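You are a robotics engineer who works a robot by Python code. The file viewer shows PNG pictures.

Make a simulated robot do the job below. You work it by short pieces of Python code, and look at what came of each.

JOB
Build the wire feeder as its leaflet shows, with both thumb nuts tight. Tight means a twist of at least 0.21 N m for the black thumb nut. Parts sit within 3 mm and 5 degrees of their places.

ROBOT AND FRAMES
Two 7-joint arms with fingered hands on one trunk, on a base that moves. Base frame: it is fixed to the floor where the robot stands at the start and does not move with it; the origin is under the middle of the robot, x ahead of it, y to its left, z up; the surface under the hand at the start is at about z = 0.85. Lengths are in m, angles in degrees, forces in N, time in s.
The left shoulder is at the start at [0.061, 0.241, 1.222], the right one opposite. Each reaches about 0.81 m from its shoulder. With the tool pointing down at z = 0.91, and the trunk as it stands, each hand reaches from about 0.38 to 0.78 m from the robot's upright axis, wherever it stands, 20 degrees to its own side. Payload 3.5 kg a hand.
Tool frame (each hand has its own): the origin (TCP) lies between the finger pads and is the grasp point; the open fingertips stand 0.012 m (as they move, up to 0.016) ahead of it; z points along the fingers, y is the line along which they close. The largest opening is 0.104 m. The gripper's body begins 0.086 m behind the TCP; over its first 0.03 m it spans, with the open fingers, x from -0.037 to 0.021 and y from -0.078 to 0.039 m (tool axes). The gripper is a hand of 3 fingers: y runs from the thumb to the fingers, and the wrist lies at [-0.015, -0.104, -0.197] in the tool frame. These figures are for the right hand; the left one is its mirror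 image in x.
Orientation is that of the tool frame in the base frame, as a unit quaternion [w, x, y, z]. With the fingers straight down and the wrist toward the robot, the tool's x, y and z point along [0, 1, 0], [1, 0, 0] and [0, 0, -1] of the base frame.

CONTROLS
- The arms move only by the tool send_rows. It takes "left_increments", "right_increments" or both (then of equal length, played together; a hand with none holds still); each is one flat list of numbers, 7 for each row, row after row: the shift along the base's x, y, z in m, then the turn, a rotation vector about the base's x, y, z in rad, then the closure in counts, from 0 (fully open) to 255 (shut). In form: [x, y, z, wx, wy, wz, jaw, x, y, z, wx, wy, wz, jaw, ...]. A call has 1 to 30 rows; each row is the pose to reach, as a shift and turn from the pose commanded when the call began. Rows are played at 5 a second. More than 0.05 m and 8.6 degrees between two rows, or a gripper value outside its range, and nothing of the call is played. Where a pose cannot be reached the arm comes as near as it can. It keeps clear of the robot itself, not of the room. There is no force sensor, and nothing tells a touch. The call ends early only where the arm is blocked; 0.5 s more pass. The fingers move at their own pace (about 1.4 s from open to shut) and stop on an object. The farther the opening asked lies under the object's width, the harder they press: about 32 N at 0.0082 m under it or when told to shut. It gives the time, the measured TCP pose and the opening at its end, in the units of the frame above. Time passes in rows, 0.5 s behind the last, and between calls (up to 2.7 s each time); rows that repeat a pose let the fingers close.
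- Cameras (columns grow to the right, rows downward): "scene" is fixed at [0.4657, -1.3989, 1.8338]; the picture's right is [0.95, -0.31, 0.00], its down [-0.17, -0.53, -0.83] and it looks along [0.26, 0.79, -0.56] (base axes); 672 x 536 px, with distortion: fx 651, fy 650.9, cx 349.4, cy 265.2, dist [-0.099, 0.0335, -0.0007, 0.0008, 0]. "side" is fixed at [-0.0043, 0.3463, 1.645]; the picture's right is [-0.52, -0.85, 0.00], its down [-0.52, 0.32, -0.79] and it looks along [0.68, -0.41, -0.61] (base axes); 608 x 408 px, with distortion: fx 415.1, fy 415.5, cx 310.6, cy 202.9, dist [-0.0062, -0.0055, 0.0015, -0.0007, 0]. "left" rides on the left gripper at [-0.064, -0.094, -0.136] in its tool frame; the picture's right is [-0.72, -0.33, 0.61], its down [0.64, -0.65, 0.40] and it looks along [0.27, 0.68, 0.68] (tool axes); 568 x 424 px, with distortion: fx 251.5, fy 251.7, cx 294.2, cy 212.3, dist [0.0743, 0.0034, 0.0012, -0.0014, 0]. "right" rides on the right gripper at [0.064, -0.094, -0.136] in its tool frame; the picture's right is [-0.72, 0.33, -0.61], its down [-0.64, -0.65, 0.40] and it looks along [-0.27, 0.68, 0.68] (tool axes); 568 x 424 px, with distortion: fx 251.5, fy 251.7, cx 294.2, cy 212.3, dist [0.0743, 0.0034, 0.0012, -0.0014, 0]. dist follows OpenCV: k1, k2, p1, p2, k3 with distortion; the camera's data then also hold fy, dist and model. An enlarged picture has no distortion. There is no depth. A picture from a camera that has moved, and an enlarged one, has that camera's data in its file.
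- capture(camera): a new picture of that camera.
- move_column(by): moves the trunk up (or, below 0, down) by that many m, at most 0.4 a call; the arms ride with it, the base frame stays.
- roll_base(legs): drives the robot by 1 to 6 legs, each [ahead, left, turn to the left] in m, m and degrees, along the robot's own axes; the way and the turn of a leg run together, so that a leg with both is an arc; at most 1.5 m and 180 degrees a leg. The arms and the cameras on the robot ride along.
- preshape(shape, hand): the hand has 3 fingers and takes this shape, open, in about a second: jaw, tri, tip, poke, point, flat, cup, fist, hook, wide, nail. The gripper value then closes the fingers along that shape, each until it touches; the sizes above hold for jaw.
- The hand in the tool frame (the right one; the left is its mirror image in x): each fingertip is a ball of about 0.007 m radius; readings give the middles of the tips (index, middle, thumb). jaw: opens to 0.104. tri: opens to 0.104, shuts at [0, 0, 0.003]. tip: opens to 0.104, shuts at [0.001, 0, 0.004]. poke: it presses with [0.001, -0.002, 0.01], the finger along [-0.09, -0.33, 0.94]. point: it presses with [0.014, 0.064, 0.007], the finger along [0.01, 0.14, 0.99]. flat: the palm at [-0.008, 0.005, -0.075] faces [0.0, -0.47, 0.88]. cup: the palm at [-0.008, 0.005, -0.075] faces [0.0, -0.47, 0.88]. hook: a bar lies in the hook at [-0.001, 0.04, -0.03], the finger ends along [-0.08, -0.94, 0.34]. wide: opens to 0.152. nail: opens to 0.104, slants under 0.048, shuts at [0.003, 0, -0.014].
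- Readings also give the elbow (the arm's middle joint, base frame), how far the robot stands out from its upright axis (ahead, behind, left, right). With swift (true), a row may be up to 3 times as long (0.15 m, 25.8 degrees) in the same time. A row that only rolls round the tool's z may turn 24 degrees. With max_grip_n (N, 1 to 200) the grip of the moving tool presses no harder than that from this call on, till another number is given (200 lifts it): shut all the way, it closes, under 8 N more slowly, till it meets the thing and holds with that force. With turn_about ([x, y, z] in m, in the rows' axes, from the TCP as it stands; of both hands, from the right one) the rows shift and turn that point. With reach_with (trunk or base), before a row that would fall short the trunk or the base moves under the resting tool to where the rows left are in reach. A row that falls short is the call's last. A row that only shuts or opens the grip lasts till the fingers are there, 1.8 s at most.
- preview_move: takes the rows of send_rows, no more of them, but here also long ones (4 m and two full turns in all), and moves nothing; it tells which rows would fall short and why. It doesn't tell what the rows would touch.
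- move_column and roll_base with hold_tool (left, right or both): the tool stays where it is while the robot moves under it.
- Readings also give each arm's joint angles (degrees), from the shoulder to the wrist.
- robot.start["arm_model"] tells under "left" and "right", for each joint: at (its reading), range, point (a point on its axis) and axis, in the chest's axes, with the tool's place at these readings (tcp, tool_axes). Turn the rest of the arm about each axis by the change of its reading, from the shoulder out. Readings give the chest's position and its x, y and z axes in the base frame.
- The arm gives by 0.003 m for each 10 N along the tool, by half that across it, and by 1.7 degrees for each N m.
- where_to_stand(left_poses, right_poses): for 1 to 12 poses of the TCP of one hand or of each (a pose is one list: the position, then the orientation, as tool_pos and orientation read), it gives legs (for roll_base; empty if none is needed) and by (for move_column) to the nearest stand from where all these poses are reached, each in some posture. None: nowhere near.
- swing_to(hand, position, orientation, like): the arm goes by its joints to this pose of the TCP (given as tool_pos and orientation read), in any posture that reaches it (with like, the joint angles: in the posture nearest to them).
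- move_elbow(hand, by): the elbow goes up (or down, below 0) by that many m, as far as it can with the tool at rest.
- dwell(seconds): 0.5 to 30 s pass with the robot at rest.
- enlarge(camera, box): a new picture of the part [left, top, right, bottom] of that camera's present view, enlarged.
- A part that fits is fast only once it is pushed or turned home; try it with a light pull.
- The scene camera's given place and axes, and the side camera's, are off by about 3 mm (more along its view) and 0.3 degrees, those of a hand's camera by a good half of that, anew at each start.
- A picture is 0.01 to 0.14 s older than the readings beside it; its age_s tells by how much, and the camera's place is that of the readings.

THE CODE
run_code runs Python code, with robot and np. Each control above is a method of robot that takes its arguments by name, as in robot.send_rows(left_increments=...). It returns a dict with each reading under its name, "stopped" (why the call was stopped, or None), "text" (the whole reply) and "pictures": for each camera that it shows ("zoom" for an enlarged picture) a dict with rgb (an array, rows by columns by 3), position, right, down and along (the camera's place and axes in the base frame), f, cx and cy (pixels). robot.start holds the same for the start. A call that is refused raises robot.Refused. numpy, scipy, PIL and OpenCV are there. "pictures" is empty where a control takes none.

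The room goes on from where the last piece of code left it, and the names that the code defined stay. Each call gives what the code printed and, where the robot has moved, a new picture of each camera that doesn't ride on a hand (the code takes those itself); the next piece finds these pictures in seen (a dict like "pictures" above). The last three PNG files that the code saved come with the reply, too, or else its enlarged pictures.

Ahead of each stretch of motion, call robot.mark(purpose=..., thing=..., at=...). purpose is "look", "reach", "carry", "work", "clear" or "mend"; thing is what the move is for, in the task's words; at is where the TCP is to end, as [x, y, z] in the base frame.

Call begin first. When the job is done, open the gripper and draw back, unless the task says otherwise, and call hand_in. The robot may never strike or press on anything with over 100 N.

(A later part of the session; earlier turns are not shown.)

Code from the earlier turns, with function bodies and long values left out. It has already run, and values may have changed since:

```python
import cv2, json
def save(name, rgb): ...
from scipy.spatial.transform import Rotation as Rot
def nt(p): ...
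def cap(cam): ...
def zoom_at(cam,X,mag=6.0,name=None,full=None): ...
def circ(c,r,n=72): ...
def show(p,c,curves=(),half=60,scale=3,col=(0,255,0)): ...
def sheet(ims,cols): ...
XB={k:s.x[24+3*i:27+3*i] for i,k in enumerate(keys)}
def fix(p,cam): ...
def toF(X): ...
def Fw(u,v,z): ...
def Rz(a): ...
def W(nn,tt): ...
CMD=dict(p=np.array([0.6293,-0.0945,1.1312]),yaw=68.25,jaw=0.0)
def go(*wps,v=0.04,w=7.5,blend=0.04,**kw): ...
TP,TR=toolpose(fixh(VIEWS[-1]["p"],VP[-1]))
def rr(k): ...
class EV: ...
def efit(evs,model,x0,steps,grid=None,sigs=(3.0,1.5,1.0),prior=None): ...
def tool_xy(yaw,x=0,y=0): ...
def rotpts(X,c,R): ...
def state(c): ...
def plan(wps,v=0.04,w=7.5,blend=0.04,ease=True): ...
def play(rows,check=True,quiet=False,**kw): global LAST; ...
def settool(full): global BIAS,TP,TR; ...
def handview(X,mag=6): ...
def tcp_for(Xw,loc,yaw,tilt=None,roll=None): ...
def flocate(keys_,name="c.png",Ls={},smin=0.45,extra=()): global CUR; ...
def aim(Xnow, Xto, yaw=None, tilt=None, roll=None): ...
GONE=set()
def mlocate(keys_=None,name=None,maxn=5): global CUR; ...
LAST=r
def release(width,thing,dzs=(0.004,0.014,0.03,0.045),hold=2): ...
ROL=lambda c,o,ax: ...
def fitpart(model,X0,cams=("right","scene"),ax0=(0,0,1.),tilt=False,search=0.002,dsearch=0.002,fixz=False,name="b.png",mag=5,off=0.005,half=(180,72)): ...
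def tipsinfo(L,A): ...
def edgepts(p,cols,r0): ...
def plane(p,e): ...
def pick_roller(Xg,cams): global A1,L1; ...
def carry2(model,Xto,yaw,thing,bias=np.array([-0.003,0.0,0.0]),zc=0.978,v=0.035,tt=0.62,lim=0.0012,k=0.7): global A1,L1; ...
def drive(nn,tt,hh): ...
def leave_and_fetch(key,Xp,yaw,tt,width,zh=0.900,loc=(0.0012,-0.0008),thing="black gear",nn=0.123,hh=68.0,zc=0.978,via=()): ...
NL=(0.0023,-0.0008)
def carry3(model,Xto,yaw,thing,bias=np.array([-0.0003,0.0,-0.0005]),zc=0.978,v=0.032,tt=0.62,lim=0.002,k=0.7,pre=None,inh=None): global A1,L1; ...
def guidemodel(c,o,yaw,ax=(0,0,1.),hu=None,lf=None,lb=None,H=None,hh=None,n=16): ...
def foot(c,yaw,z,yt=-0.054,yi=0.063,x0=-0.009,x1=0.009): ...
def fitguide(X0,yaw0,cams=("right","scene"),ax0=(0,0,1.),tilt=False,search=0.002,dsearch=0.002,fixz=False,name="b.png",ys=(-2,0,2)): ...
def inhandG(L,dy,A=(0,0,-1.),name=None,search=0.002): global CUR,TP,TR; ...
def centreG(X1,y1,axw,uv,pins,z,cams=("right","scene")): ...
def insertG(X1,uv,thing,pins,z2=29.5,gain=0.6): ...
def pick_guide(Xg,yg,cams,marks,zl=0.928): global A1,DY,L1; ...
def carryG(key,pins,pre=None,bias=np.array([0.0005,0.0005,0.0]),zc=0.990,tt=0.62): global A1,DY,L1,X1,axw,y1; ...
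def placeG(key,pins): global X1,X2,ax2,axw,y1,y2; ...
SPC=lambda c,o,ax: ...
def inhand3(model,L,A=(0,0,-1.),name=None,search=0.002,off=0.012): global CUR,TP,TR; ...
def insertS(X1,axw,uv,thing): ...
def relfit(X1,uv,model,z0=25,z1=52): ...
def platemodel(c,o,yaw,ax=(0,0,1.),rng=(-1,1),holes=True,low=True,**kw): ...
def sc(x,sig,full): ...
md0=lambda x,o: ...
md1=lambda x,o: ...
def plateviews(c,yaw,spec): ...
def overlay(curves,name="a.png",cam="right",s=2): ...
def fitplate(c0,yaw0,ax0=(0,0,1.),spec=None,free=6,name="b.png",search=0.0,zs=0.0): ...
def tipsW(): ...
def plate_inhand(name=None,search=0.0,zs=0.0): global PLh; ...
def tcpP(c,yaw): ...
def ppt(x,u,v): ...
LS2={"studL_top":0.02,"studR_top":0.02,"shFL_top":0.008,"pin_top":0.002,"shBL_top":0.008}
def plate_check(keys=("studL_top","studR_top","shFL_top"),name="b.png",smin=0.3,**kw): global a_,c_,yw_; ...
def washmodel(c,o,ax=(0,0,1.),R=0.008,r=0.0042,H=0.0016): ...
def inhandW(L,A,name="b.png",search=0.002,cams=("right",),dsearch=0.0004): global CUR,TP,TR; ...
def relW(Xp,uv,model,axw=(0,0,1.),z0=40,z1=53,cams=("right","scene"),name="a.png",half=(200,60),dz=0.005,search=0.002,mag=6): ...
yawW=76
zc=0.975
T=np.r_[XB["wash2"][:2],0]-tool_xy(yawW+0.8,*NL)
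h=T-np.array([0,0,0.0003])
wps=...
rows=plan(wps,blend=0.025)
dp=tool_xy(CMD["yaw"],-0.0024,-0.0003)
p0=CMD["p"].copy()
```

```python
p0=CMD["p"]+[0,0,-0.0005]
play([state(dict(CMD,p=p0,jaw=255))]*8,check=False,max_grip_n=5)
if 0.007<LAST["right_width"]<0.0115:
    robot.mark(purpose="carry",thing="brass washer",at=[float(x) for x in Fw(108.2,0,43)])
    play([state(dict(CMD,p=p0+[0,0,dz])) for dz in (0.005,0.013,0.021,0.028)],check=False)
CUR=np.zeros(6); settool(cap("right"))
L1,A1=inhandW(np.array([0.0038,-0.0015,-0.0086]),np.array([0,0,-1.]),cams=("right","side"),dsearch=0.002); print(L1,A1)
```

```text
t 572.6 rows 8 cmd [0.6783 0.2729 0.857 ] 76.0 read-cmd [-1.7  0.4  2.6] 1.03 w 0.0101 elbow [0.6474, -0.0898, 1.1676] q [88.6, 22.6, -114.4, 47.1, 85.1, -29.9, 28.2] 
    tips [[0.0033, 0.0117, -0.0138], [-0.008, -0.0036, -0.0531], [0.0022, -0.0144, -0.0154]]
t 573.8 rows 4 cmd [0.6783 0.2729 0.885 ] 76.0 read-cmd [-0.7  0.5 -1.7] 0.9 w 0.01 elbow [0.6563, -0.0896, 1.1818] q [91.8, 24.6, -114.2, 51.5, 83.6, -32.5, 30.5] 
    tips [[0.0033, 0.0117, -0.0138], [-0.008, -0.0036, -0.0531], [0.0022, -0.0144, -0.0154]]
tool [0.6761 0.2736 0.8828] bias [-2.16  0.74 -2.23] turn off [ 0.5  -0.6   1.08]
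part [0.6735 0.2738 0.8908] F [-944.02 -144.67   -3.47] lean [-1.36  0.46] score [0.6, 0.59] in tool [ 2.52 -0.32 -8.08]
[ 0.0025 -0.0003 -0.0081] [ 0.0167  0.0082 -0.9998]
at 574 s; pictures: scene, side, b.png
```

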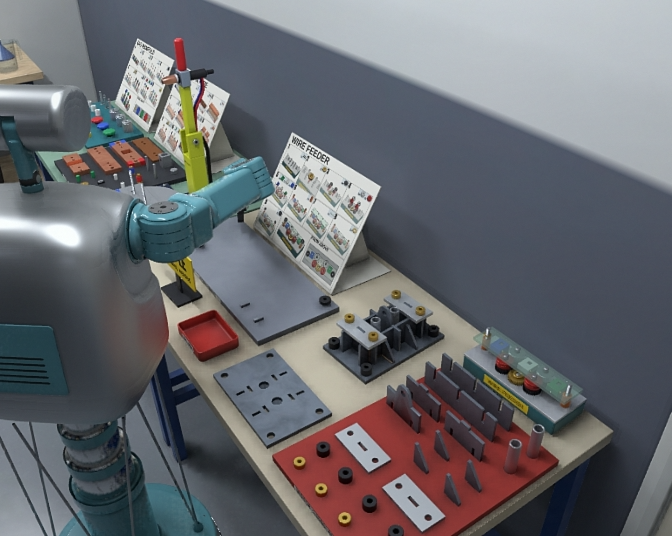

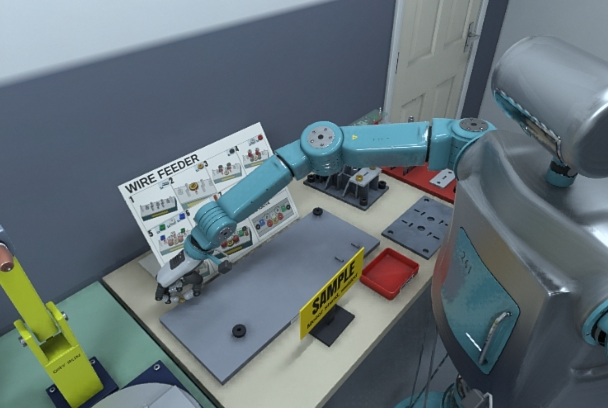

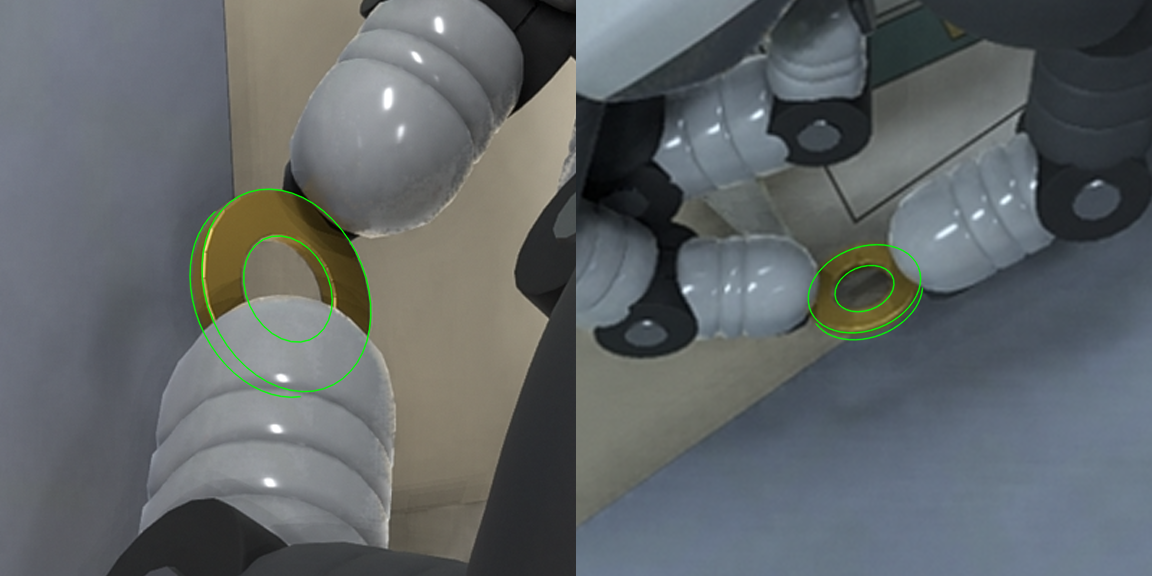

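```python
GONE.add("wash2") if isinstance(GONE,set) else GONE.append("wash2")
go(dict(p=np.r_[W(0.68,0.01),0.905],yaw=66,v=0.025))
w0=LAST["right_width"]
drive(0.124,0.62,68.5)
CUR=np.zeros(6); settool(cap("right"))
L2,A2=inhandW(L1,A1,name="a.png")
assert np.linalg.norm(L2-L1)<0.0015 and abs(LAST["right_width"]-w0)<0.002
yawS=-5; zc=0.975
h=tcp_for(Fw(108.2,0,65),L1,yawS,0,0)-np.array([0,-0.001,-0.0005]); p0=CMD["p"].copy(); print(nt(p0[:2]))
wps=(dict(p=np.r_[W(0.70,0.37),zc],yaw=52,v=0.028),dict(p=np.r_[W(0.80,0.68),zc],yaw=18,v=0.036),dict(p=[h[0],h[1],zc],yaw=yawS,tilt=0.0,roll=0.0,v=0.036),dict(p=h,v=0.012))
rows=plan(wps,blend=0.03); print(len(rows),h)
play(rows)
CUR=np.zeros(6); settool(cap("right"))
L1,A1=inhandW(L1,A1,cams=("right",),name=None)
Xr=relW(TP+TR@L1,(108.2,0),washmodel)
```

```text
t 575.2 rows 5 cmd [0.653  0.1899 0.905 ] 66.0 read-cmd [-0.6  0.4  1.6] 0.93 w 0.0092 elbow [0.707, -0.1471, 1.2327] q [103.9, 38.3, -123.1, 89.1, 55.3, -43.6, 75.6] 
    tips [[0.0027, 0.0106, -0.0122], [-0.0081, -0.0038, -0.0535], [0.0022, -0.0144, -0.0154]]
t 577.5 base [ 0.3016 -0.5581 68.7   ] [0.125 0.622] stopped None None cmd [ 0.7445 -0.0792  0.905 ] read-cmd [-1.1  0.4 -1. ] 0.98 w 0.0092 elbow [0.7986, -0.4143, 1.2306]
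tool [ 0.7443 -0.0783  0.9057] bias [0.87 0.46 1.69] turn off [ 0.22 -0.74  1.17]
part [ 0.742  -0.0775  0.9127] F [-589.16 -191.54   18.41] lean [-1.55  0.73] score [0.57] in tool [ 2.31 -0.07 -7.05]
[0.688 0.293]
25 [ 1.1457 -0.6791  0.9517]
t 583.5 rows 25 cmd [ 1.1457 -0.6791  0.9517] -5.0 read-cmd [0.1 0.3 1. ] 1.19 w 0.0083 elbow [0.7797, -0.7796, 1.1575] q [123.2, 117.4, -110.9, 72.6, 56.1, -58.0, 36.2] 
    tips [[0.0047, 0.0113, -0.0132], [-0.0079, -0.0024, -0.0572], [0.0022, -0.0144, -0.0154]]
tool [ 1.1459 -0.6791  0.9526] bias [ 0.15 -0.02  0.91] turn off [-0.78 -0.42  1.19]
part [ 1.1461 -0.6764  0.96  ] F [107.18   0.83  65.71] lean [-0.84  1.76] score [0.5] in tool [ 2.7   0.09 -7.42]
right stud -0.64 0.83 part [ 0.04 -0.28] 0.54
scene stud 0.02 1.17 part [-1.57  0.35] 0.63
part rel. stud F [106.18  -0.68  65.71] z by cams [65.4 66.1]
at 584 s; pictures: scene, side, a.png
```

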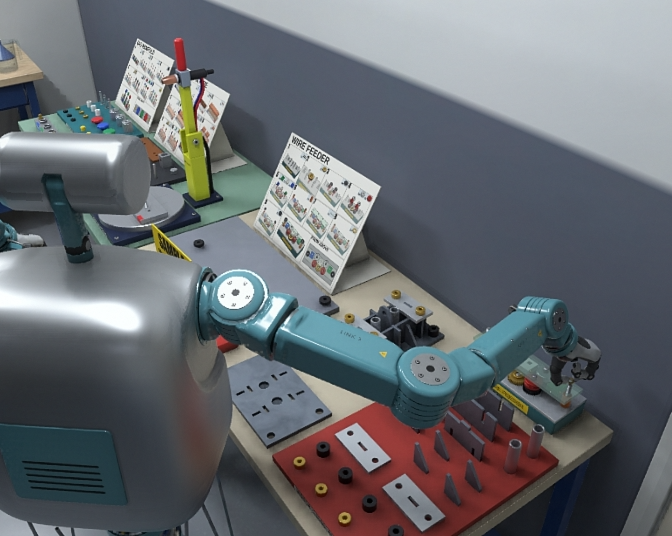

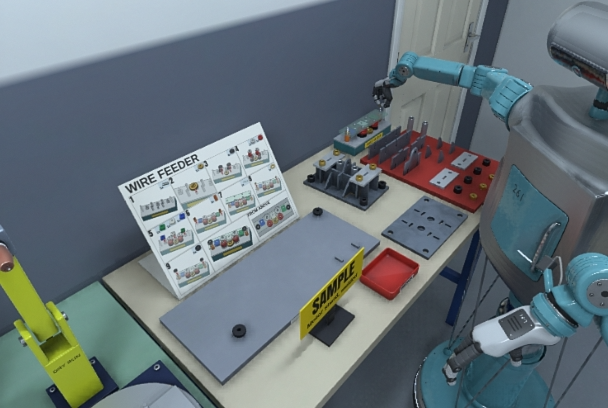

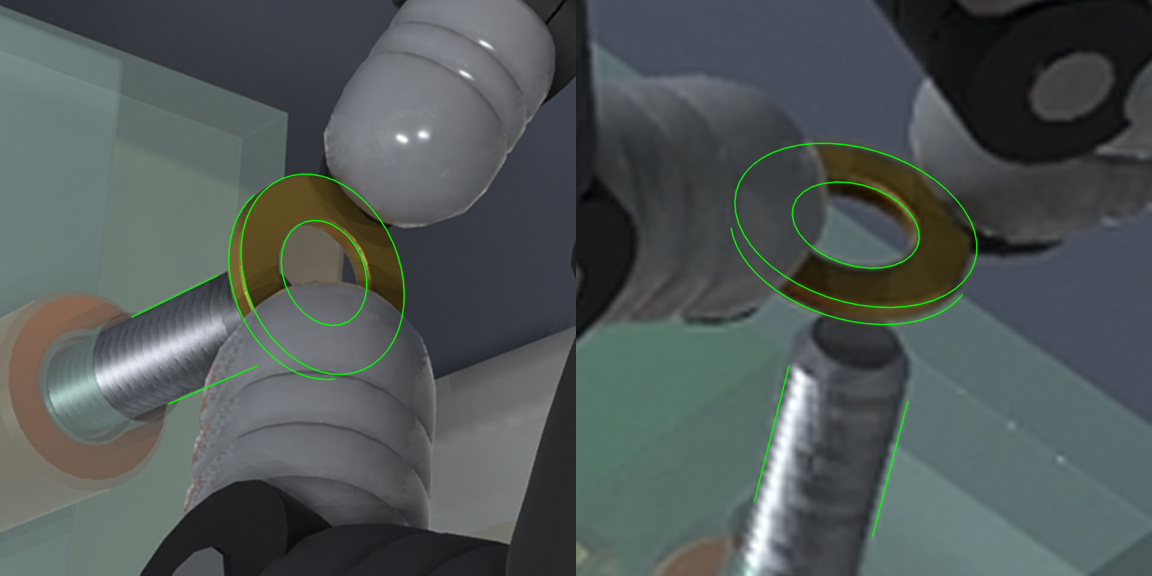

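```python
d1=aim(Xr,Fw(108.0,0,60.0))
play([state(dict(CMD,p=(CMD["p"]*[0,0,0.5]+d1["p"]*[1,1,0.5]))),state(dict(CMD,**d1))])
CUR=np.zeros(6); settool(cap("right"))
Xr=relW(TP+TR@L1,(108.2,0),washmodel,z1=49)
```

```text
t 584.2 rows 2 cmd [ 1.1469 -0.6806  0.946 ] -5.0 read-cmd [0.6 0.9 2.2] 1.19 w 0.0083 elbow [0.7789, -0.7812, 1.156] q [123.6, 117.0, -112.1, 71.3, 56.6, -56.7, 35.9] 
    tips [[0.0047, 0.0113, -0.0132], [-0.0079, -0.0024, -0.0572], [0.0022, -0.0144, -0.0154]]
tool [ 1.1469 -0.6808  0.9471] bias [-0.03 -0.18  1.08] turn off [-0.81 -0.43  1.31]
right stud 0.47 0.74 part [ 0.03 -0.33] 0.56
scene stud 0.04 1.19 part [-1.06  1.67] 0.62
part rel. stud F [107.97   1.05  60.17] z by cams [59.8 61.8]
at 584 s; pictures: scene, side, a.png
```

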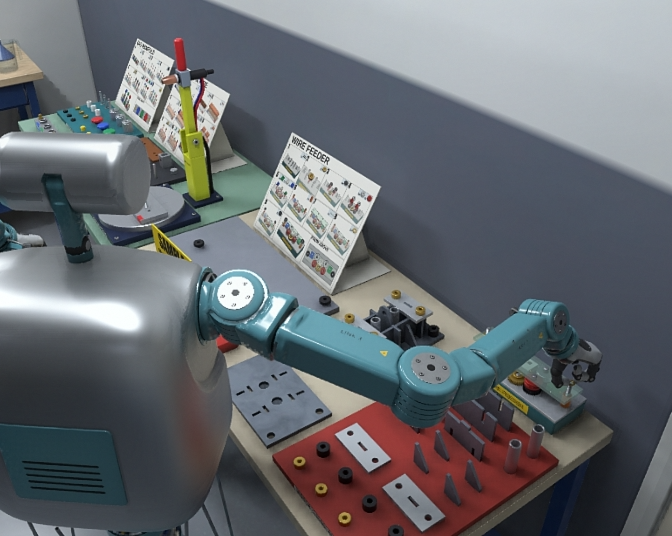

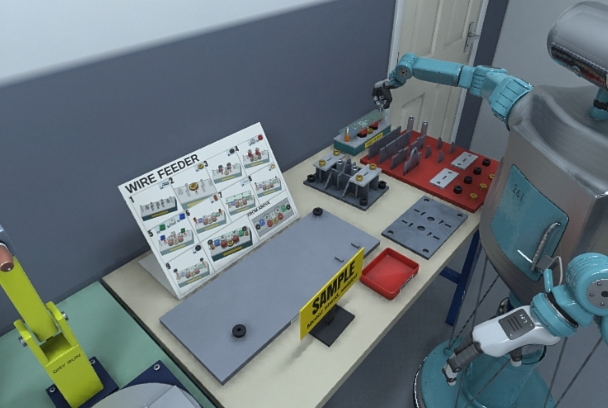

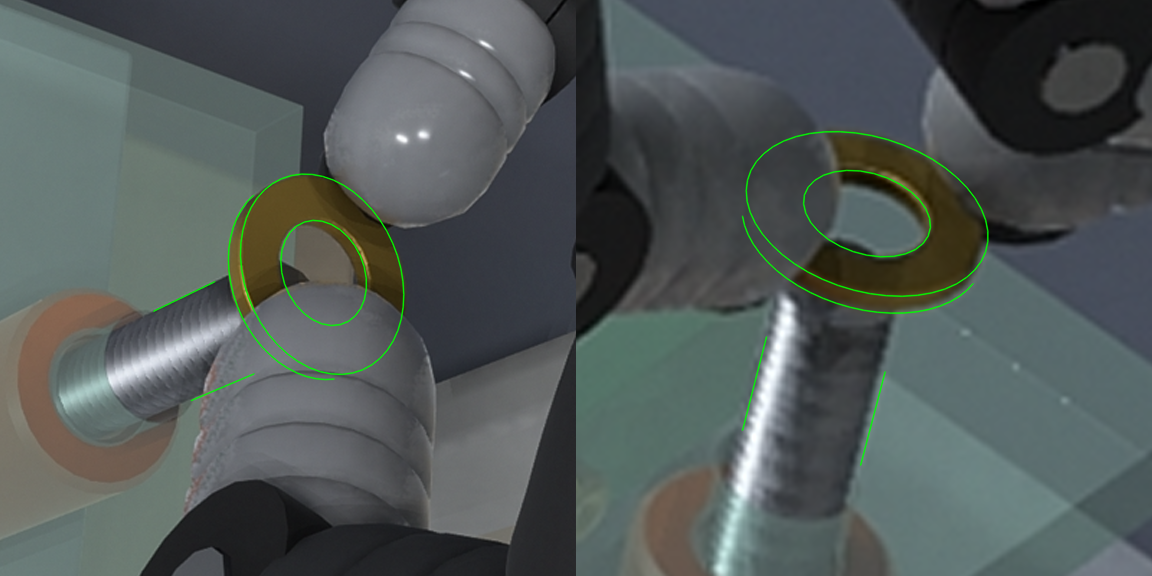

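```python
p0=CMD["p"].copy(); dp=(Fw(108.2,0,0)-Xr)*[1.0,1.0,0]
play([state(dict(CMD,p=p0+dp+[0,0,-0.0025]))])
CUR=np.zeros(6); settool(cap("right"))
Xr=relW(TP+TR@L1,(108.2,0),washmodel,z1=49)
e=(Fw(108.2,0,0)-Xr)*[1,1,0]
if np.linalg.norm(e)<0.0009:
    p0=CMD["p"].copy()
    play([state(dict(CMD,p=p0+0.6*e+[0,0,-dz])) for dz in (0.0015,0.0035,0.0055,0.0075)])
    CUR=np.zeros(6); settool(cap("right"))
    Xw=TP+TR@L1; print(toF(Xw))
    save("b.png",sheet([show(handview(Xw,6),Xw,[],200,1.4),show(fix(zoom_at("scene",Xw),"scene"),Xw,[],70,4)],2))
```

```text
t 584.8 rows 1 cmd [ 1.146  -0.6812  0.9435] -5.0 read-cmd [0.1 0.2 1.5] 1.19 w 0.0083 elbow [0.7779, -0.7795, 1.1568] q [123.6, 117.2, -112.5, 71.4, 56.5, -56.3, 36.1] 
    tips [[0.0047, 0.0113, -0.0132], [-0.0079, -0.0024, -0.0572], [0.0022, -0.0144, -0.0154]]
tool [ 1.1457 -0.6805  0.9449] bias [-0.34  0.66  1.37] turn off [-0.74 -0.42  1.2 ]
right stud -0.61 0.69 part [ 0.03 -0.3 ] 0.58
scene stud -0.04 1.21 part [0.08 0.01] 0.59
part rel. stud F [108.84  -0.29  57.96] z by cams [57.7 58. ]
t 585.9 rows 4 cmd [ 1.1461 -0.6808  0.936 ] -5.0 read-cmd [ 0.1 -0.   0.7] 1.19 w 0.0084 elbow [0.7776, -0.7804, 1.1501] q [124.4, 117.6, -113.7, 71.7, 55.9, -55.8, 36.6] 
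    tips [[0.0028, 0.0112, -0.0131], [-0.0079, -0.0024, -0.0572], [0.0022, -0.0144, -0.0154]]
tool [ 1.145  -0.6798  0.936 ] bias [-1.03  0.98 -0.05] turn off [-0.78 -0.49  1.29]
[107.5261  -0.1798  49.0372]
at 586 s; pictures: scene, side, a.png, b.png
```

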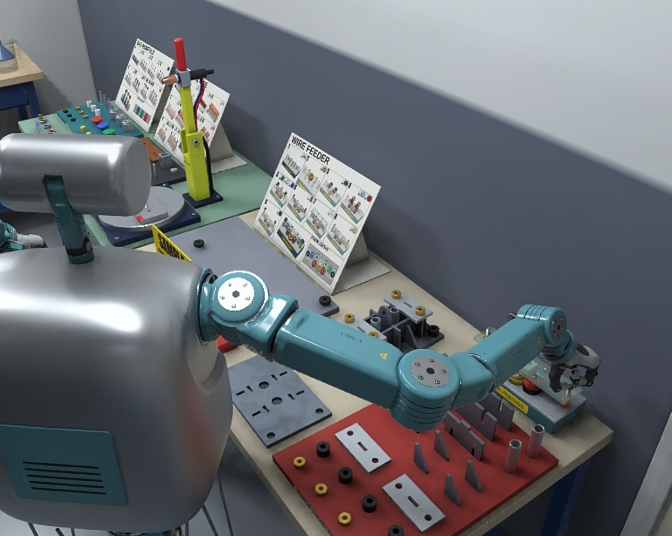

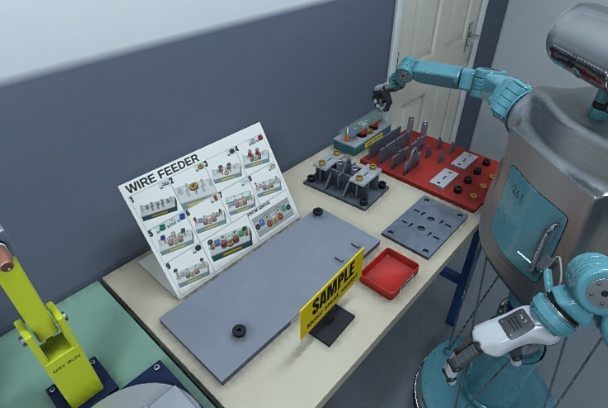

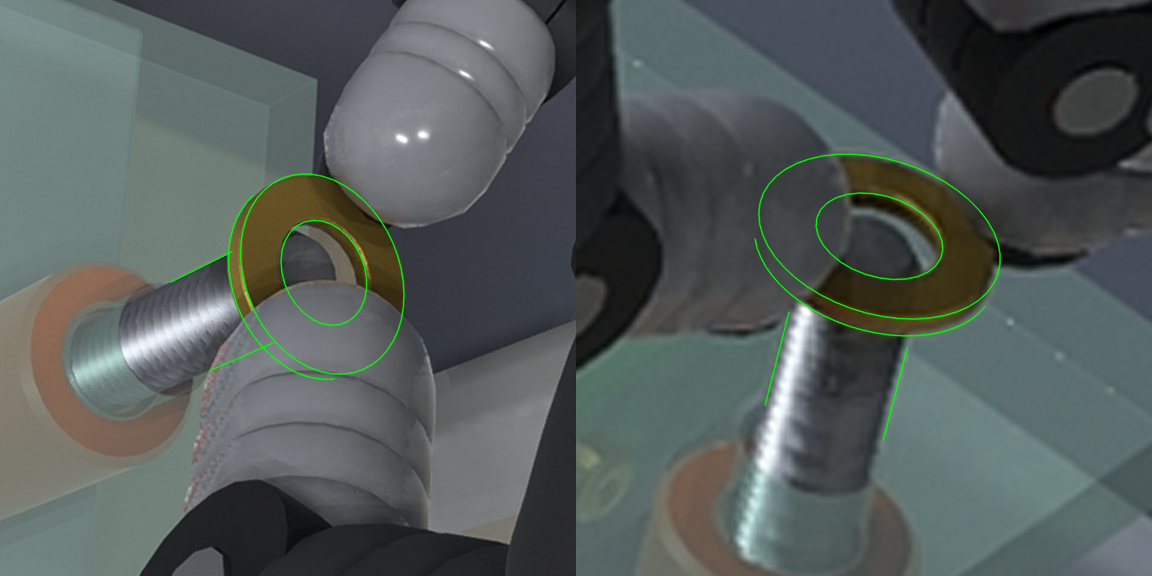

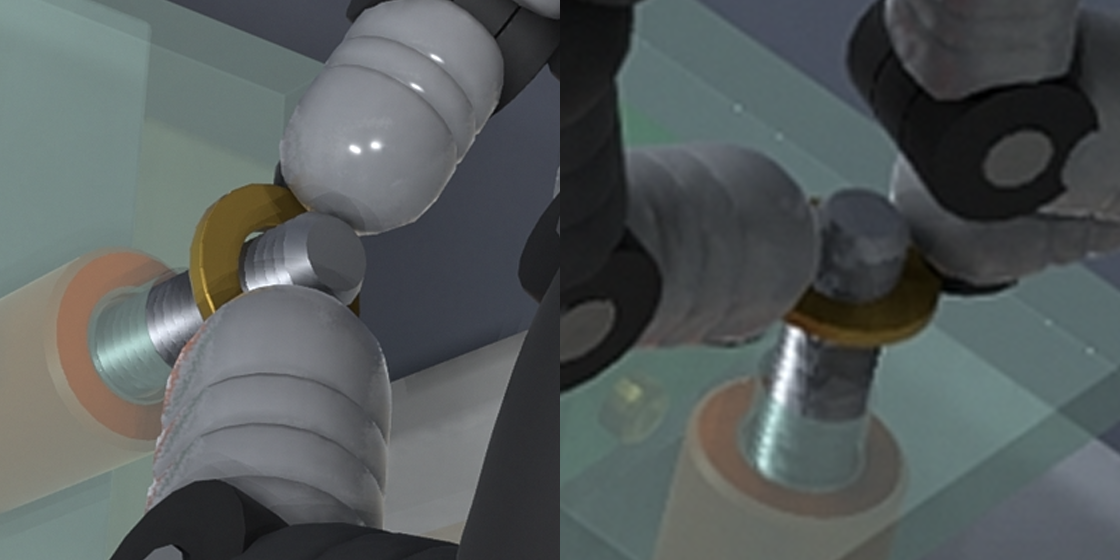

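```python
release(0.040,"brass washer",dzs=(0.004,0.014,0.028,0.038),hold=3)
flocate(["studR_top"],Ls=LS2,smin=0.4)
Xw,axw=fitpart(washmodel,Fw(108.2,0,39.3),cams=("right","scene"),off=0.0,mag=6,search=0.001,dsearch=0.001,half=(150,80),tilt=True)
```

```text
t 588.7 rows 7 cmd [ 1.1461 -0.6808  0.974 ] -5.0 read-cmd [ 0.1  2.9 -0. ] 1.19 w 0.0404 elbow [0.7778, -0.7795, 1.1616] q [121.7, 117.1, -105.8, 73.3, 56.7, -61.5, 34.5] 
    tips [[-0.0001, 0.0271, -0.0135], [-0.0089, -0.0041, -0.0462], [0.0016, -0.028, -0.0152]]
[('studR_top', [-0.2, 1.7], 0.74)] res [0.04]
tool [ 1.1458 -0.6799  0.9746] bias [-0.31  0.89  0.57] turn off [-0.71 -0.36  1.23]
part [ 1.1459 -0.6775  0.9338] F [108.19   0.3   39.48] lean [ 1.56 -0.51] score [0.73, 0.91] in tool [ 2.9  -0.31 40.77]
at 589 s; pictures: scene, side, c.png, b.png
```

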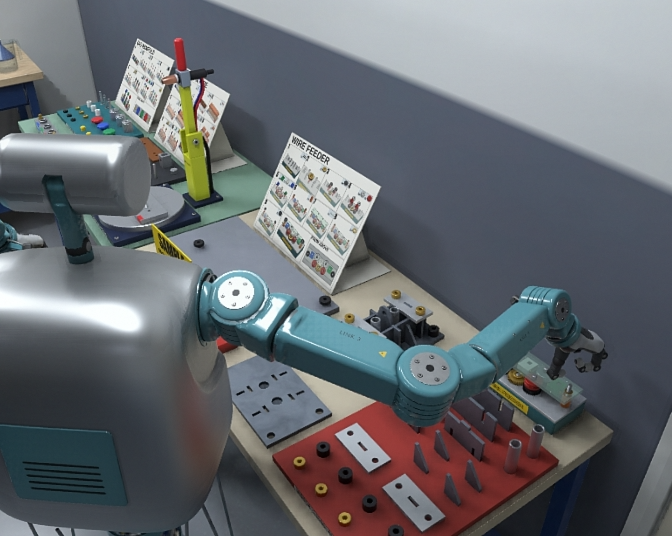

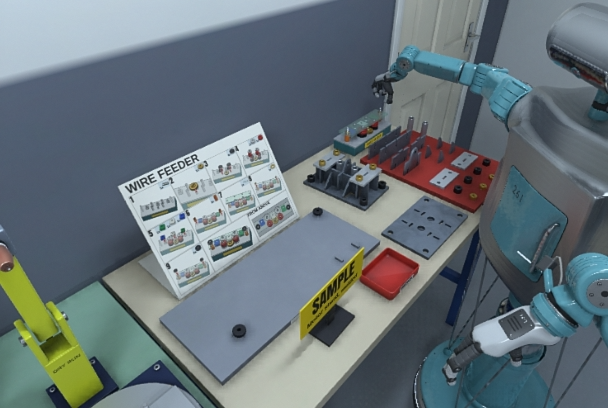

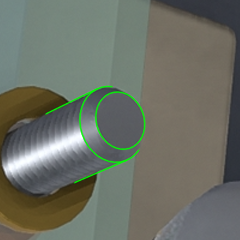

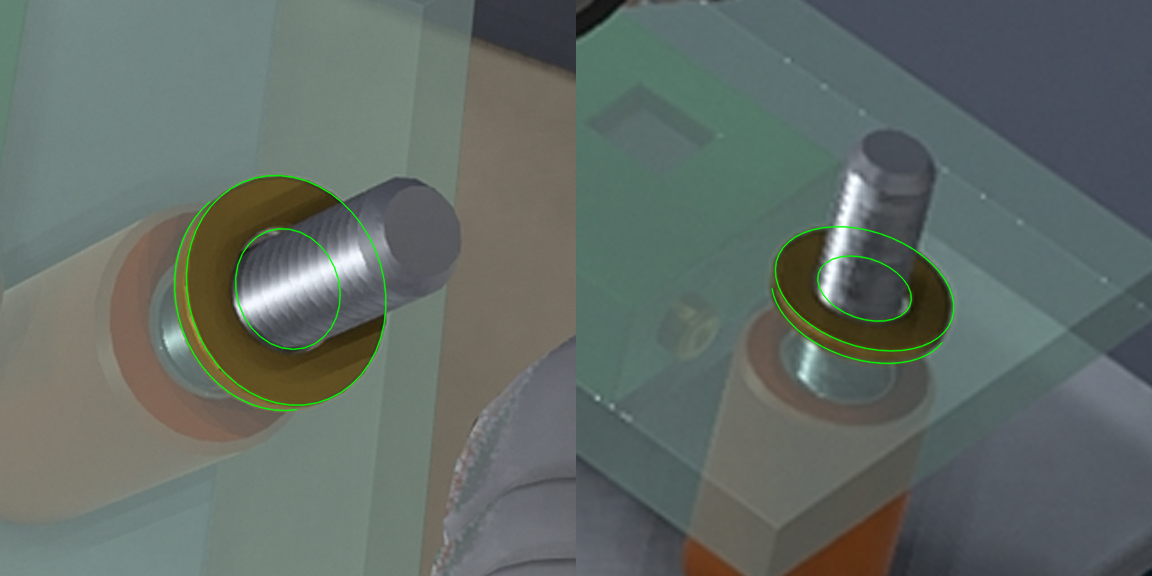

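```python
def nutmodel(c,o,ax=(0,0,1.),R=0.0148,H=0.008,r=0.004,low=True):
    ax=np.array(ax,float)/np.linalg.norm(ax); rv=np.cross([0,0,1.],ax); Rm=Rot.from_rotvec(rv/max(np.linalg.norm(rv),1e-9)*np.arccos(ax[2])).as_matrix()
    c=np.array(c,float); az=np.degrees(np.arctan2(o[1]-c[1],o[0]-c[0])); th=np.radians(az+np.linspace(-85,85,30))
    out=[circ(c,R,60),circ(c,r,24)]
    if low: out.append(c+np.c_[R*np.cos(th),R*np.sin(th),np.full(30,-H)])
    return [rotpts(x,c,Rm) for x in out]
ims=[]
for k in("nut1","nut2"):
    for cm in("side","scene"):
        z=fix(zoom_at(cm,XB[k]),cm); im=show(z,XB[k]-[0,0,0.005],[],70,3); im=(255*(im/255.)**0.55).astype(np.uint8)
        ims+=[im,show(z,XB[k]-[0,0,0.005],nutmodel(XB[k],z["position"]),70,3)]
save("a.png",sheet(ims,4))
z=zoom_at("side",np.r_[W(0.78,0.0),0.90],6); save("b.png",cv2.resize(z["rgb"],None,fx=2,fy=2,interpolation=cv2.INTER_CUBIC))
print(rr("nut1"))
```

```text
(0.0047, 0.0054)
at 589 s; pictures: a.png, b.png
```

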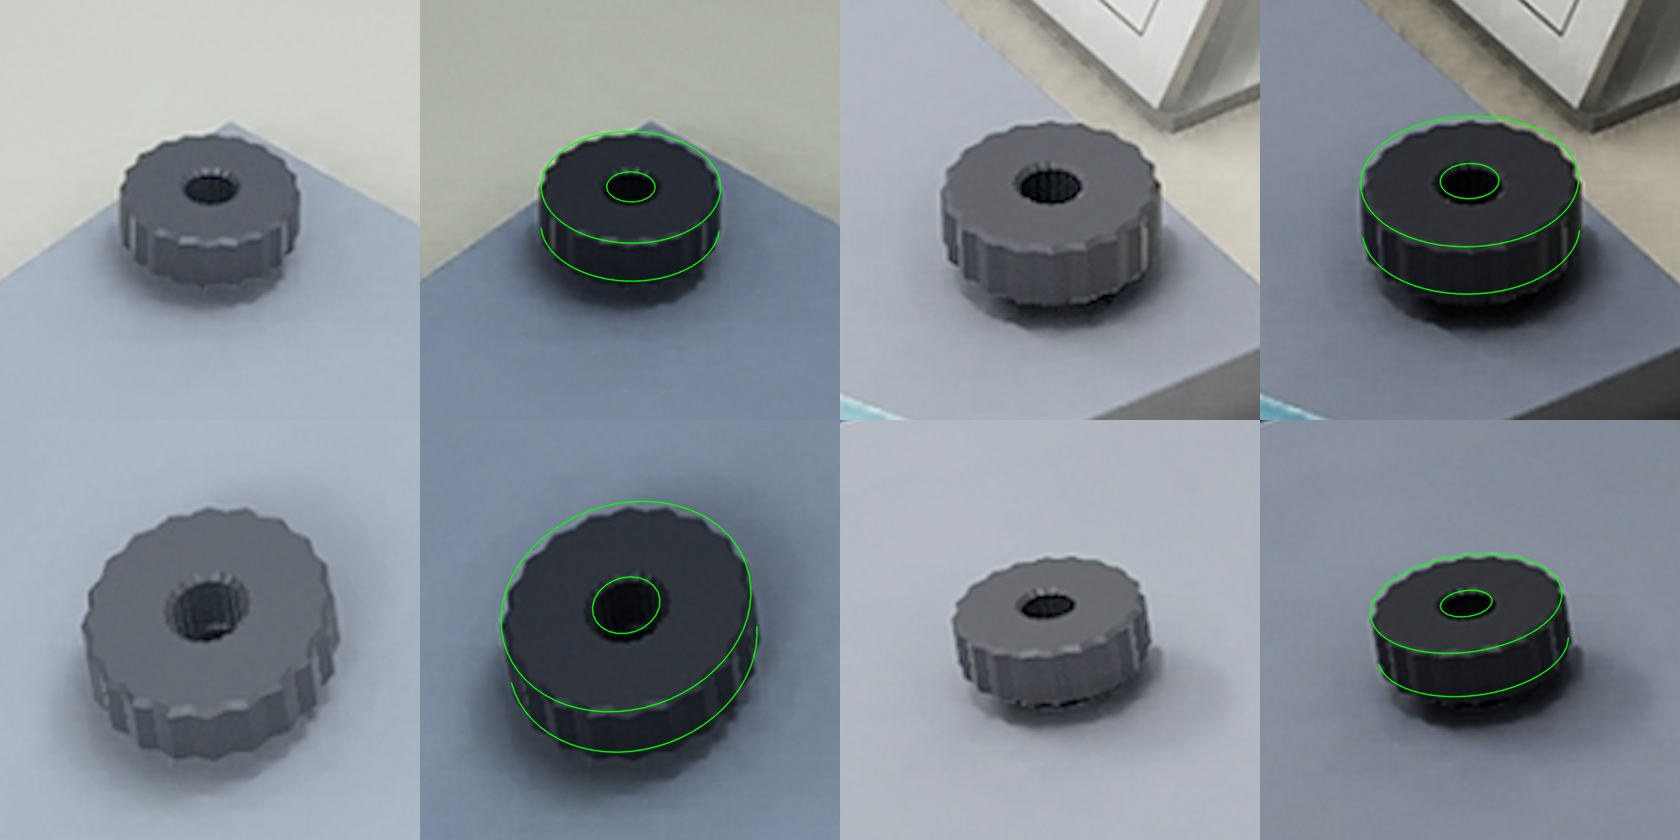

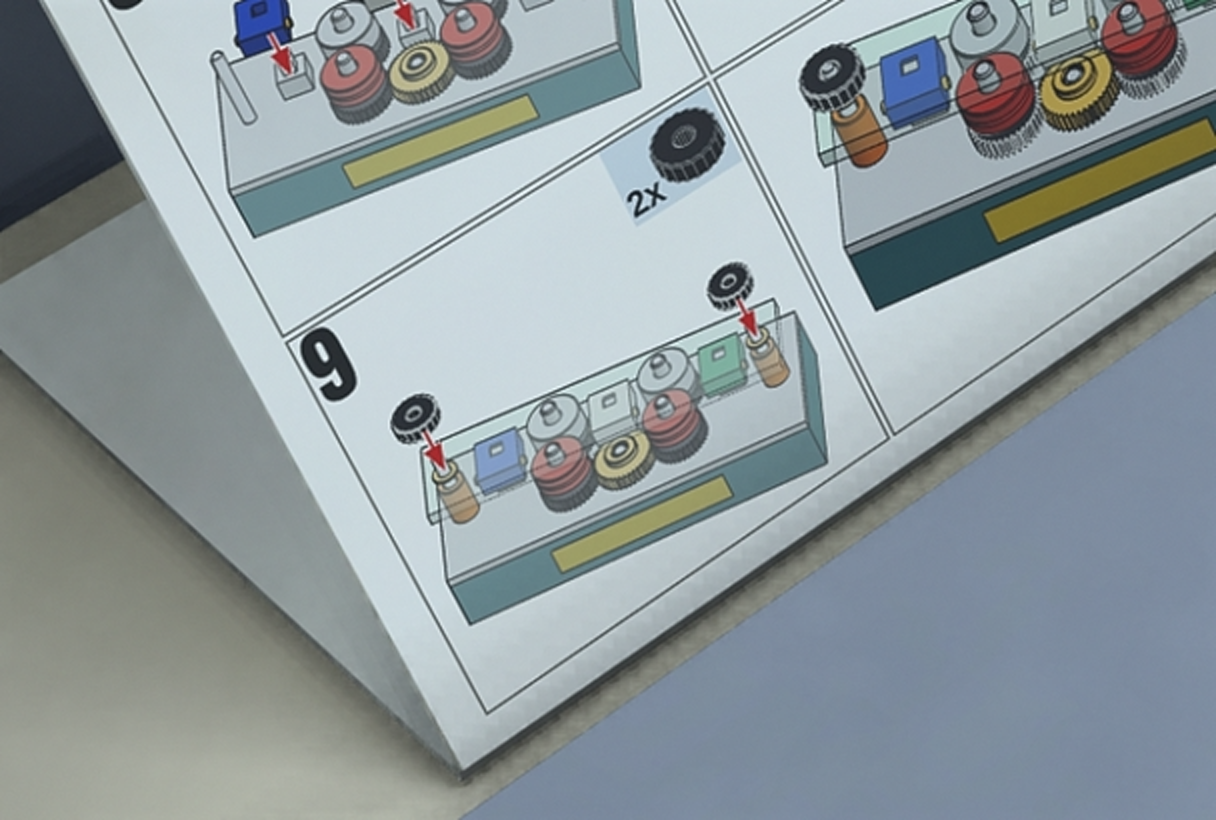

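```python
yawN=12; zc=0.978
T=np.r_[XB["nut1"][:2],0]-tool_xy(yawN+1,0.001,-0.0008); T[2]=0.881
h=T.copy()
robot.mark(purpose="reach",thing="black thumb nut",at=[float(h[0]),float(h[1]),0.862])
wps=(dict(p=np.r_[W(0.80,0.68),zc],yaw=4,v=0.045),dict(p=[h[0],h[1],zc],yaw=yawN,tilt=0.7,v=0.045),dict(p=h,v=0.024))
rows=plan(wps,blend=0.03); print(len(rows),h)
play(rows)
CUR=np.zeros(6); settool(cap("right"))
nm=lambda c,o,ax=(0,0,1.): nutmodel(c,o,ax,R=0.0147,H=0.009,r=0.0049)
Xn,_=fitpart(nm,XB["nut1"]-[0,0,0.0005],cams=("right","side","scene"),off=0.003,mag=5,search=0.003,dsearch=0.001,half=(180,70))
print("tips over mat",((tipsW()[:,2]-0.8662)*1000).round(1))
```

```text
19 [ 0.8009 -0.1725  0.881 ]
t 592.9 rows 19 cmd [ 0.8009 -0.1725  0.881 ] 12.0 read-cmd [0.2 1.5 0.5] 1.32 w 0.0404 elbow [0.8101, -0.4286, 1.2104] q [99.9, 41.7, -120.7, 95.8, 54.2, -78.2, 121.6] 
    tips [[-0.0001, 0.0271, -0.0135], [-0.0089, -0.0041, -0.0462], [0.0016, -0.028, -0.0152]]
tool [ 0.7999 -0.1705  0.8817] bias [-0.99  1.99  0.69] turn off [-0.38 -0.79  1.2 ]
part [ 0.7998 -0.1718  0.8807] F [-481.39 -166.81  -13.55] lean [0. 0.] score [0.28, 0.84, 0.9] in tool [-1.17 -0.39  0.96]
tips over mat [29.  61.8 30.7]
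at 593 s; pictures: scene, side, b.png
```

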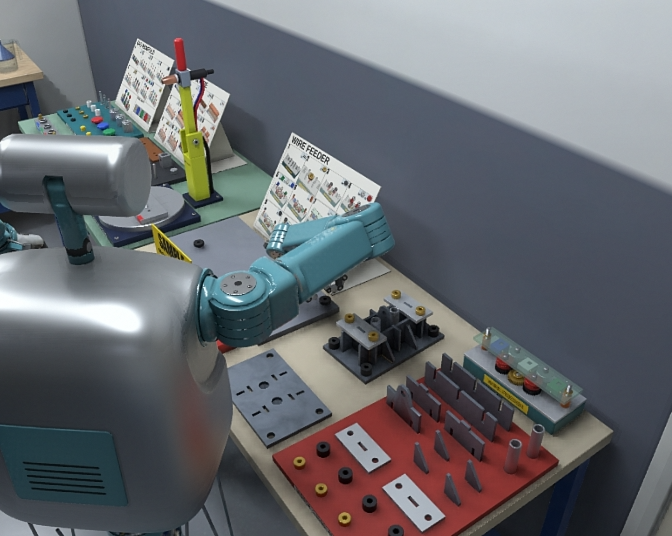

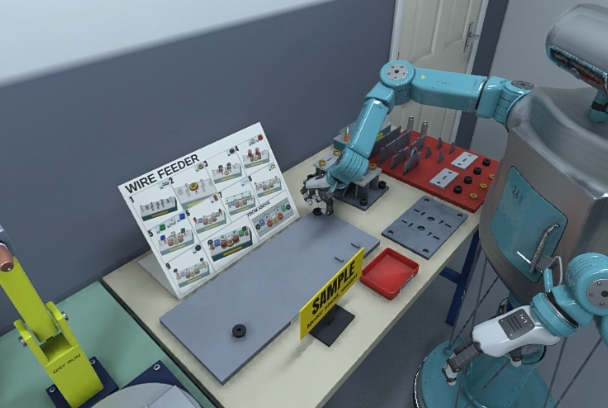

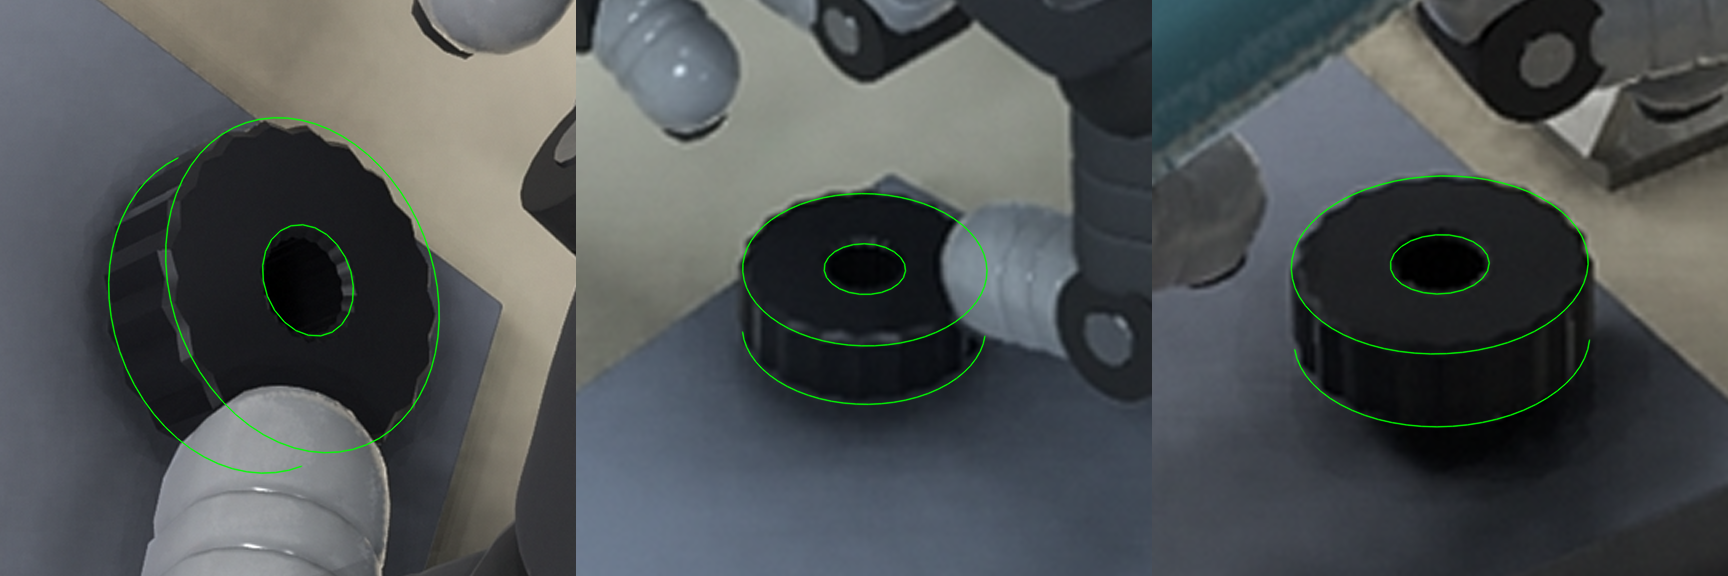

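```python
def nutm(c,o,ax=(0,0,1.),ph=None,N=18,R=0.0150,d=0.0011,H=0.009,r=0.0049):
    ax=np.array(ax,float)/np.linalg.norm(ax); rv=np.cross([0,0,1.],ax); Rm=Rot.from_rotvec(rv/max(np.linalg.norm(rv),1e-9)*np.arccos(ax[2])).as_matrix()
    c=np.array(c,float); az=np.degrees(np.arctan2(o[1]-c[1],o[0]-c[0]))
    def ring(a0,a1,z,n,dr=0):
        th=np.linspace(a0,a1,n); rr_=(R-0.62*d if ph is None else R-d*np.abs(np.sin(np.radians(th-ph)*N/2)))-dr; t_=np.radians(th)
        return c+np.c_[rr_*np.cos(t_),rr_*np.sin(t_),np.full(n,z)]
    n=60 if ph is None else 140
    out=[ring(az+95,az+265,-0.0001,n,0.0002),circ(c,r,24),ring(az-85,az+85,-H,n),ring(az-85,az+85,-0.0005,n//2)]
    return [rotpts(x,c,Rm) for x in out]
z=handview(Xn-[0,0,0.003],5); e=EV(z)
for N in(16,18,20):
    x,s_=efit([e],lambda x,o:nutm(Xn+[x[0],x[1],0],o,ph=x[2],N=N),[0,0,0],[0.0002,0.0002,1.5],grid=[[0],[0],np.arange(0,360/N,1.5)],sigs=(2,1.3)); print(N,x,s_)
l=TR.T@(Xn-TP); dp=tool_xy(CMD["yaw"],l[0]-0.0018,l[1]+0.0007); dp[2]=-0.0195
p0=CMD["p"].copy()
play([state(dict(CMD,p=p0+dp*[1,1,0.2],tilt=0.0)),state(dict(CMD,p=p0+dp*[1,1,0.55],tilt=-0.4)),state(dict(CMD,p=p0+dp*[1,1,0.85],tilt=-0.4)),state(dict(CMD,p=p0+dp,tilt=-0.4))],check=False)
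CUR=np.zeros(6); settool(cap("right"))
Xn,_=fitpart(nutm,Xn,cams=("right","side","scene"),off=0.003,mag=5,search=0.002,dsearch=0.001,half=(180,70))
print("tips under top",((Xn[2]-tipsW()[:,2])*1000).round(1))
```

```text
16 [-0.0002 -0.0001 20.7907] 0.49707626433203944
18 [-0.0002 -0.0001  1.1134] 0.45715412992908394
20 [-0.0005  0.0001  2.4358] 0.6722668618104749
t 594.2 rows 4 cmd [ 0.8018 -0.1754  0.8615] 12.0 read-cmd [0.7 3.  1.1] 1.24 w 0.0404 elbow [0.8085, -0.4266, 1.2077] q [98.3, 40.7, -122.6, 94.9, 52.3, -76.7, 124.0] 
    tips [[-0.0001, 0.0271, -0.0135], [-0.0089, -0.0041, -0.0462], [0.0016, -0.028, -0.0152]]
tool [ 0.8022 -0.1747  0.8619] bias [0.34 0.67 0.4 ] turn off [-0.6  -0.37  1.23]
part [ 0.7996 -0.1722  0.8811] F [-481.06 -167.09  -13.17] lean [0. 0.] score [0.55, 0.88, 0.69] in tool [  2.8   -1.67 -19.28]
tips under top [  5.4 -27.    4.4]
at 594 s; pictures: scene, side, b.png
```

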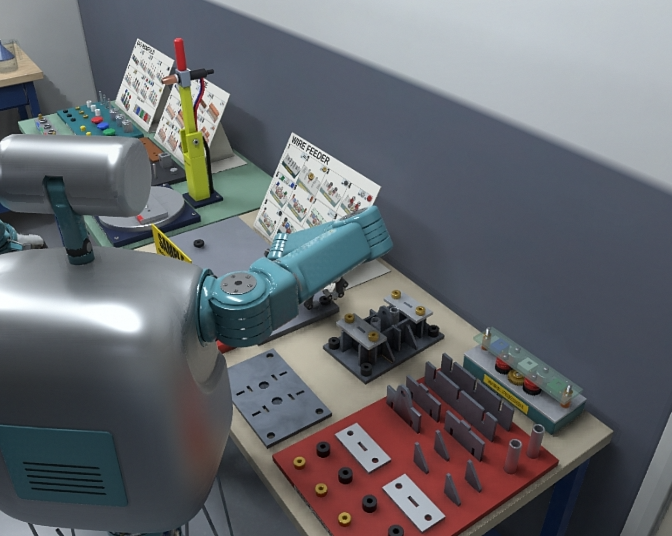

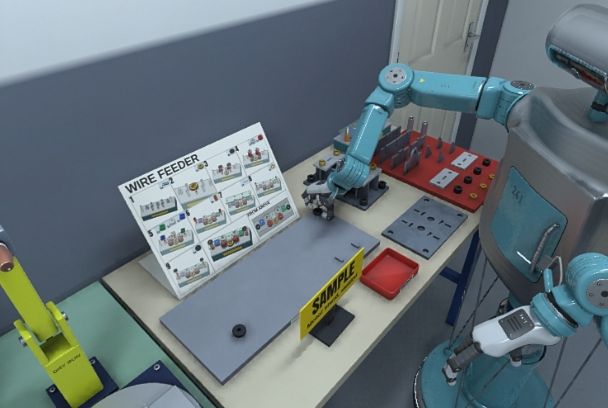

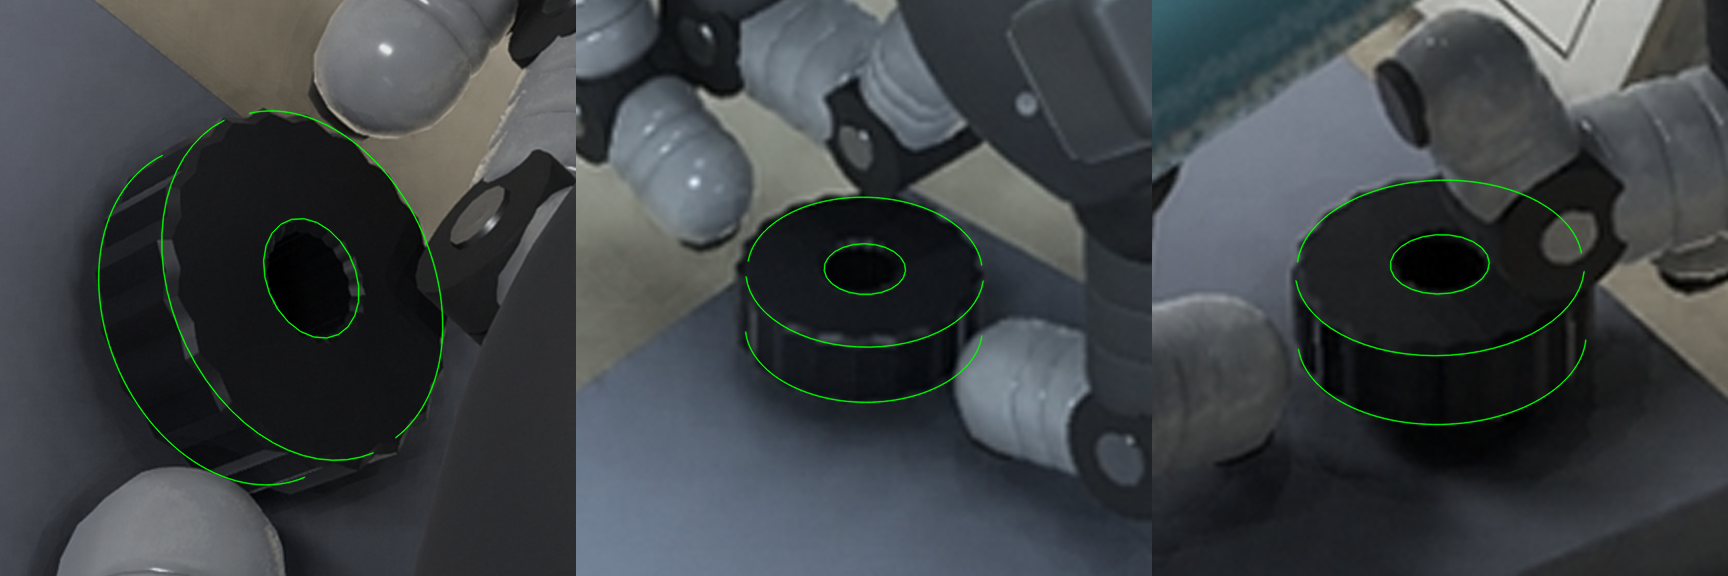

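```python
l=TR.T@(Xn-TP); dp=tool_xy(CMD["yaw"],l[0]-0.002,l[1]+0.0008); p0=CMD["p"]+dp
play([state(dict(CMD,p=p0,jaw=255))]*10,check=False,max_grip_n=10)
robot.mark(purpose="carry",thing="black thumb nut",at=[float(x) for x in Fw(-108.2,0,52)])
go(dict(p=CMD["p"]+[0,0,0.025],v=0.008))
def nutp(ph,**kw): return lambda c,o,ax=(0,0,1.): nutm(c,o,ax,ph=ph,N=20,**kw)
def nutphase(X,axw=(0,0,1.),cam="right"):
    z=handview(X-[0,0,0.003],5) if cam=="right" else fix(zoom_at(cam,X),cam); e=EV(z)
    g=np.arange(-0.001,0.0011,0.0005)
    x,s_=efit([e],lambda x,o:nutm(X+[x[0],x[1],0],o,axw,ph=x[2],N=20),[0,0,0],[0.0002,0.0002,1.5],grid=[g,g,np.arange(0,18,2)],sigs=(2,1.3))
    return x[2]%18,X+[x[0],x[1],0],s_
def fitnut(X0,ax0=(0,0,1.),cams=("right","scene"),tilt=True,name="b.png",search=0.002,dsearch=0.001):
    X,a=fitpart(nutm,X0,cams=cams,ax0=ax0,tilt=False,off=0.003,mag=5,search=search,dsearch=dsearch,name=None)
    ph,_,s_=nutphase(X,a)
    X,a=fitpart(nutp(ph),X,cams=cams,ax0=a,tilt=tilt,off=0.003,mag=5,search=0.0004,dsearch=min(dsearch,0.0008),half=(190,70),name=name)
    print("   phase",round(ph,1),round(s_,2),"tips under top",((X-tipsW())@a*1000).round(1),"w",LAST["right_width"])
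    return X,a,ph
CUR=np.zeros(6); settool(cap("right"))
Xn,axn,ph=fitnut(TP+TR@np.array([0.002,-0.001,-0.0192]),cams=("right","side","scene"))
L1=TR.T@(Xn-TP); A1=TR.T@axn
```

```text
t 596.2 rows 10 cmd [ 0.8008 -0.1748  0.8615] 12.0 read-cmd [0.3 2.2 1.9] 1.24 w 0.0224 elbow [0.8048, -0.4262, 1.2056] q [98.2, 40.5, -122.4, 94.6, 52.4, -76.8, 123.9] 
    tips [[0.0016, 0.0177, -0.0133], [-0.008, -0.0032, -0.0574], [0.0033, -0.0215, -0.0151]]
t 597.5 rows 5 cmd [ 0.8008 -0.1748  0.8865] 12.0 read-cmd [0.2 3.5 2.2] 1.24 w 0.0224 elbow [0.8091, -0.4293, 1.216] q [100.9, 41.8, -121.0, 96.8, 54.1, -79.2, 122.0] 
    tips [[0.0016, 0.0177, -0.0133], [-0.0081, -0.0021, -0.058], [0.0033, -0.0215, -0.0151]]
tool [ 0.7998 -0.1715  0.8874] bias [-1.05  3.23  0.92] turn off [-0.57 -0.5   1.22]
part [ 0.8003 -0.1713  0.9061] F [-481.68 -166.22   11.78] lean [0. 0.] score [0.26, 1.1, 0.87] in tool [ -0.13   0.79 -18.65]
part [ 0.798  -0.1709  0.9063] F [-482.74 -168.2    12.04] lean [0.68 1.09] score [0.76, 0.38, 0.41] in tool [  0.75  -1.28 -18.95]
   phase 2.0 0.88 tips under top [  5.1 -39.    4.4] w 0.0224
at 598 s; pictures: scene, side, b.png
```

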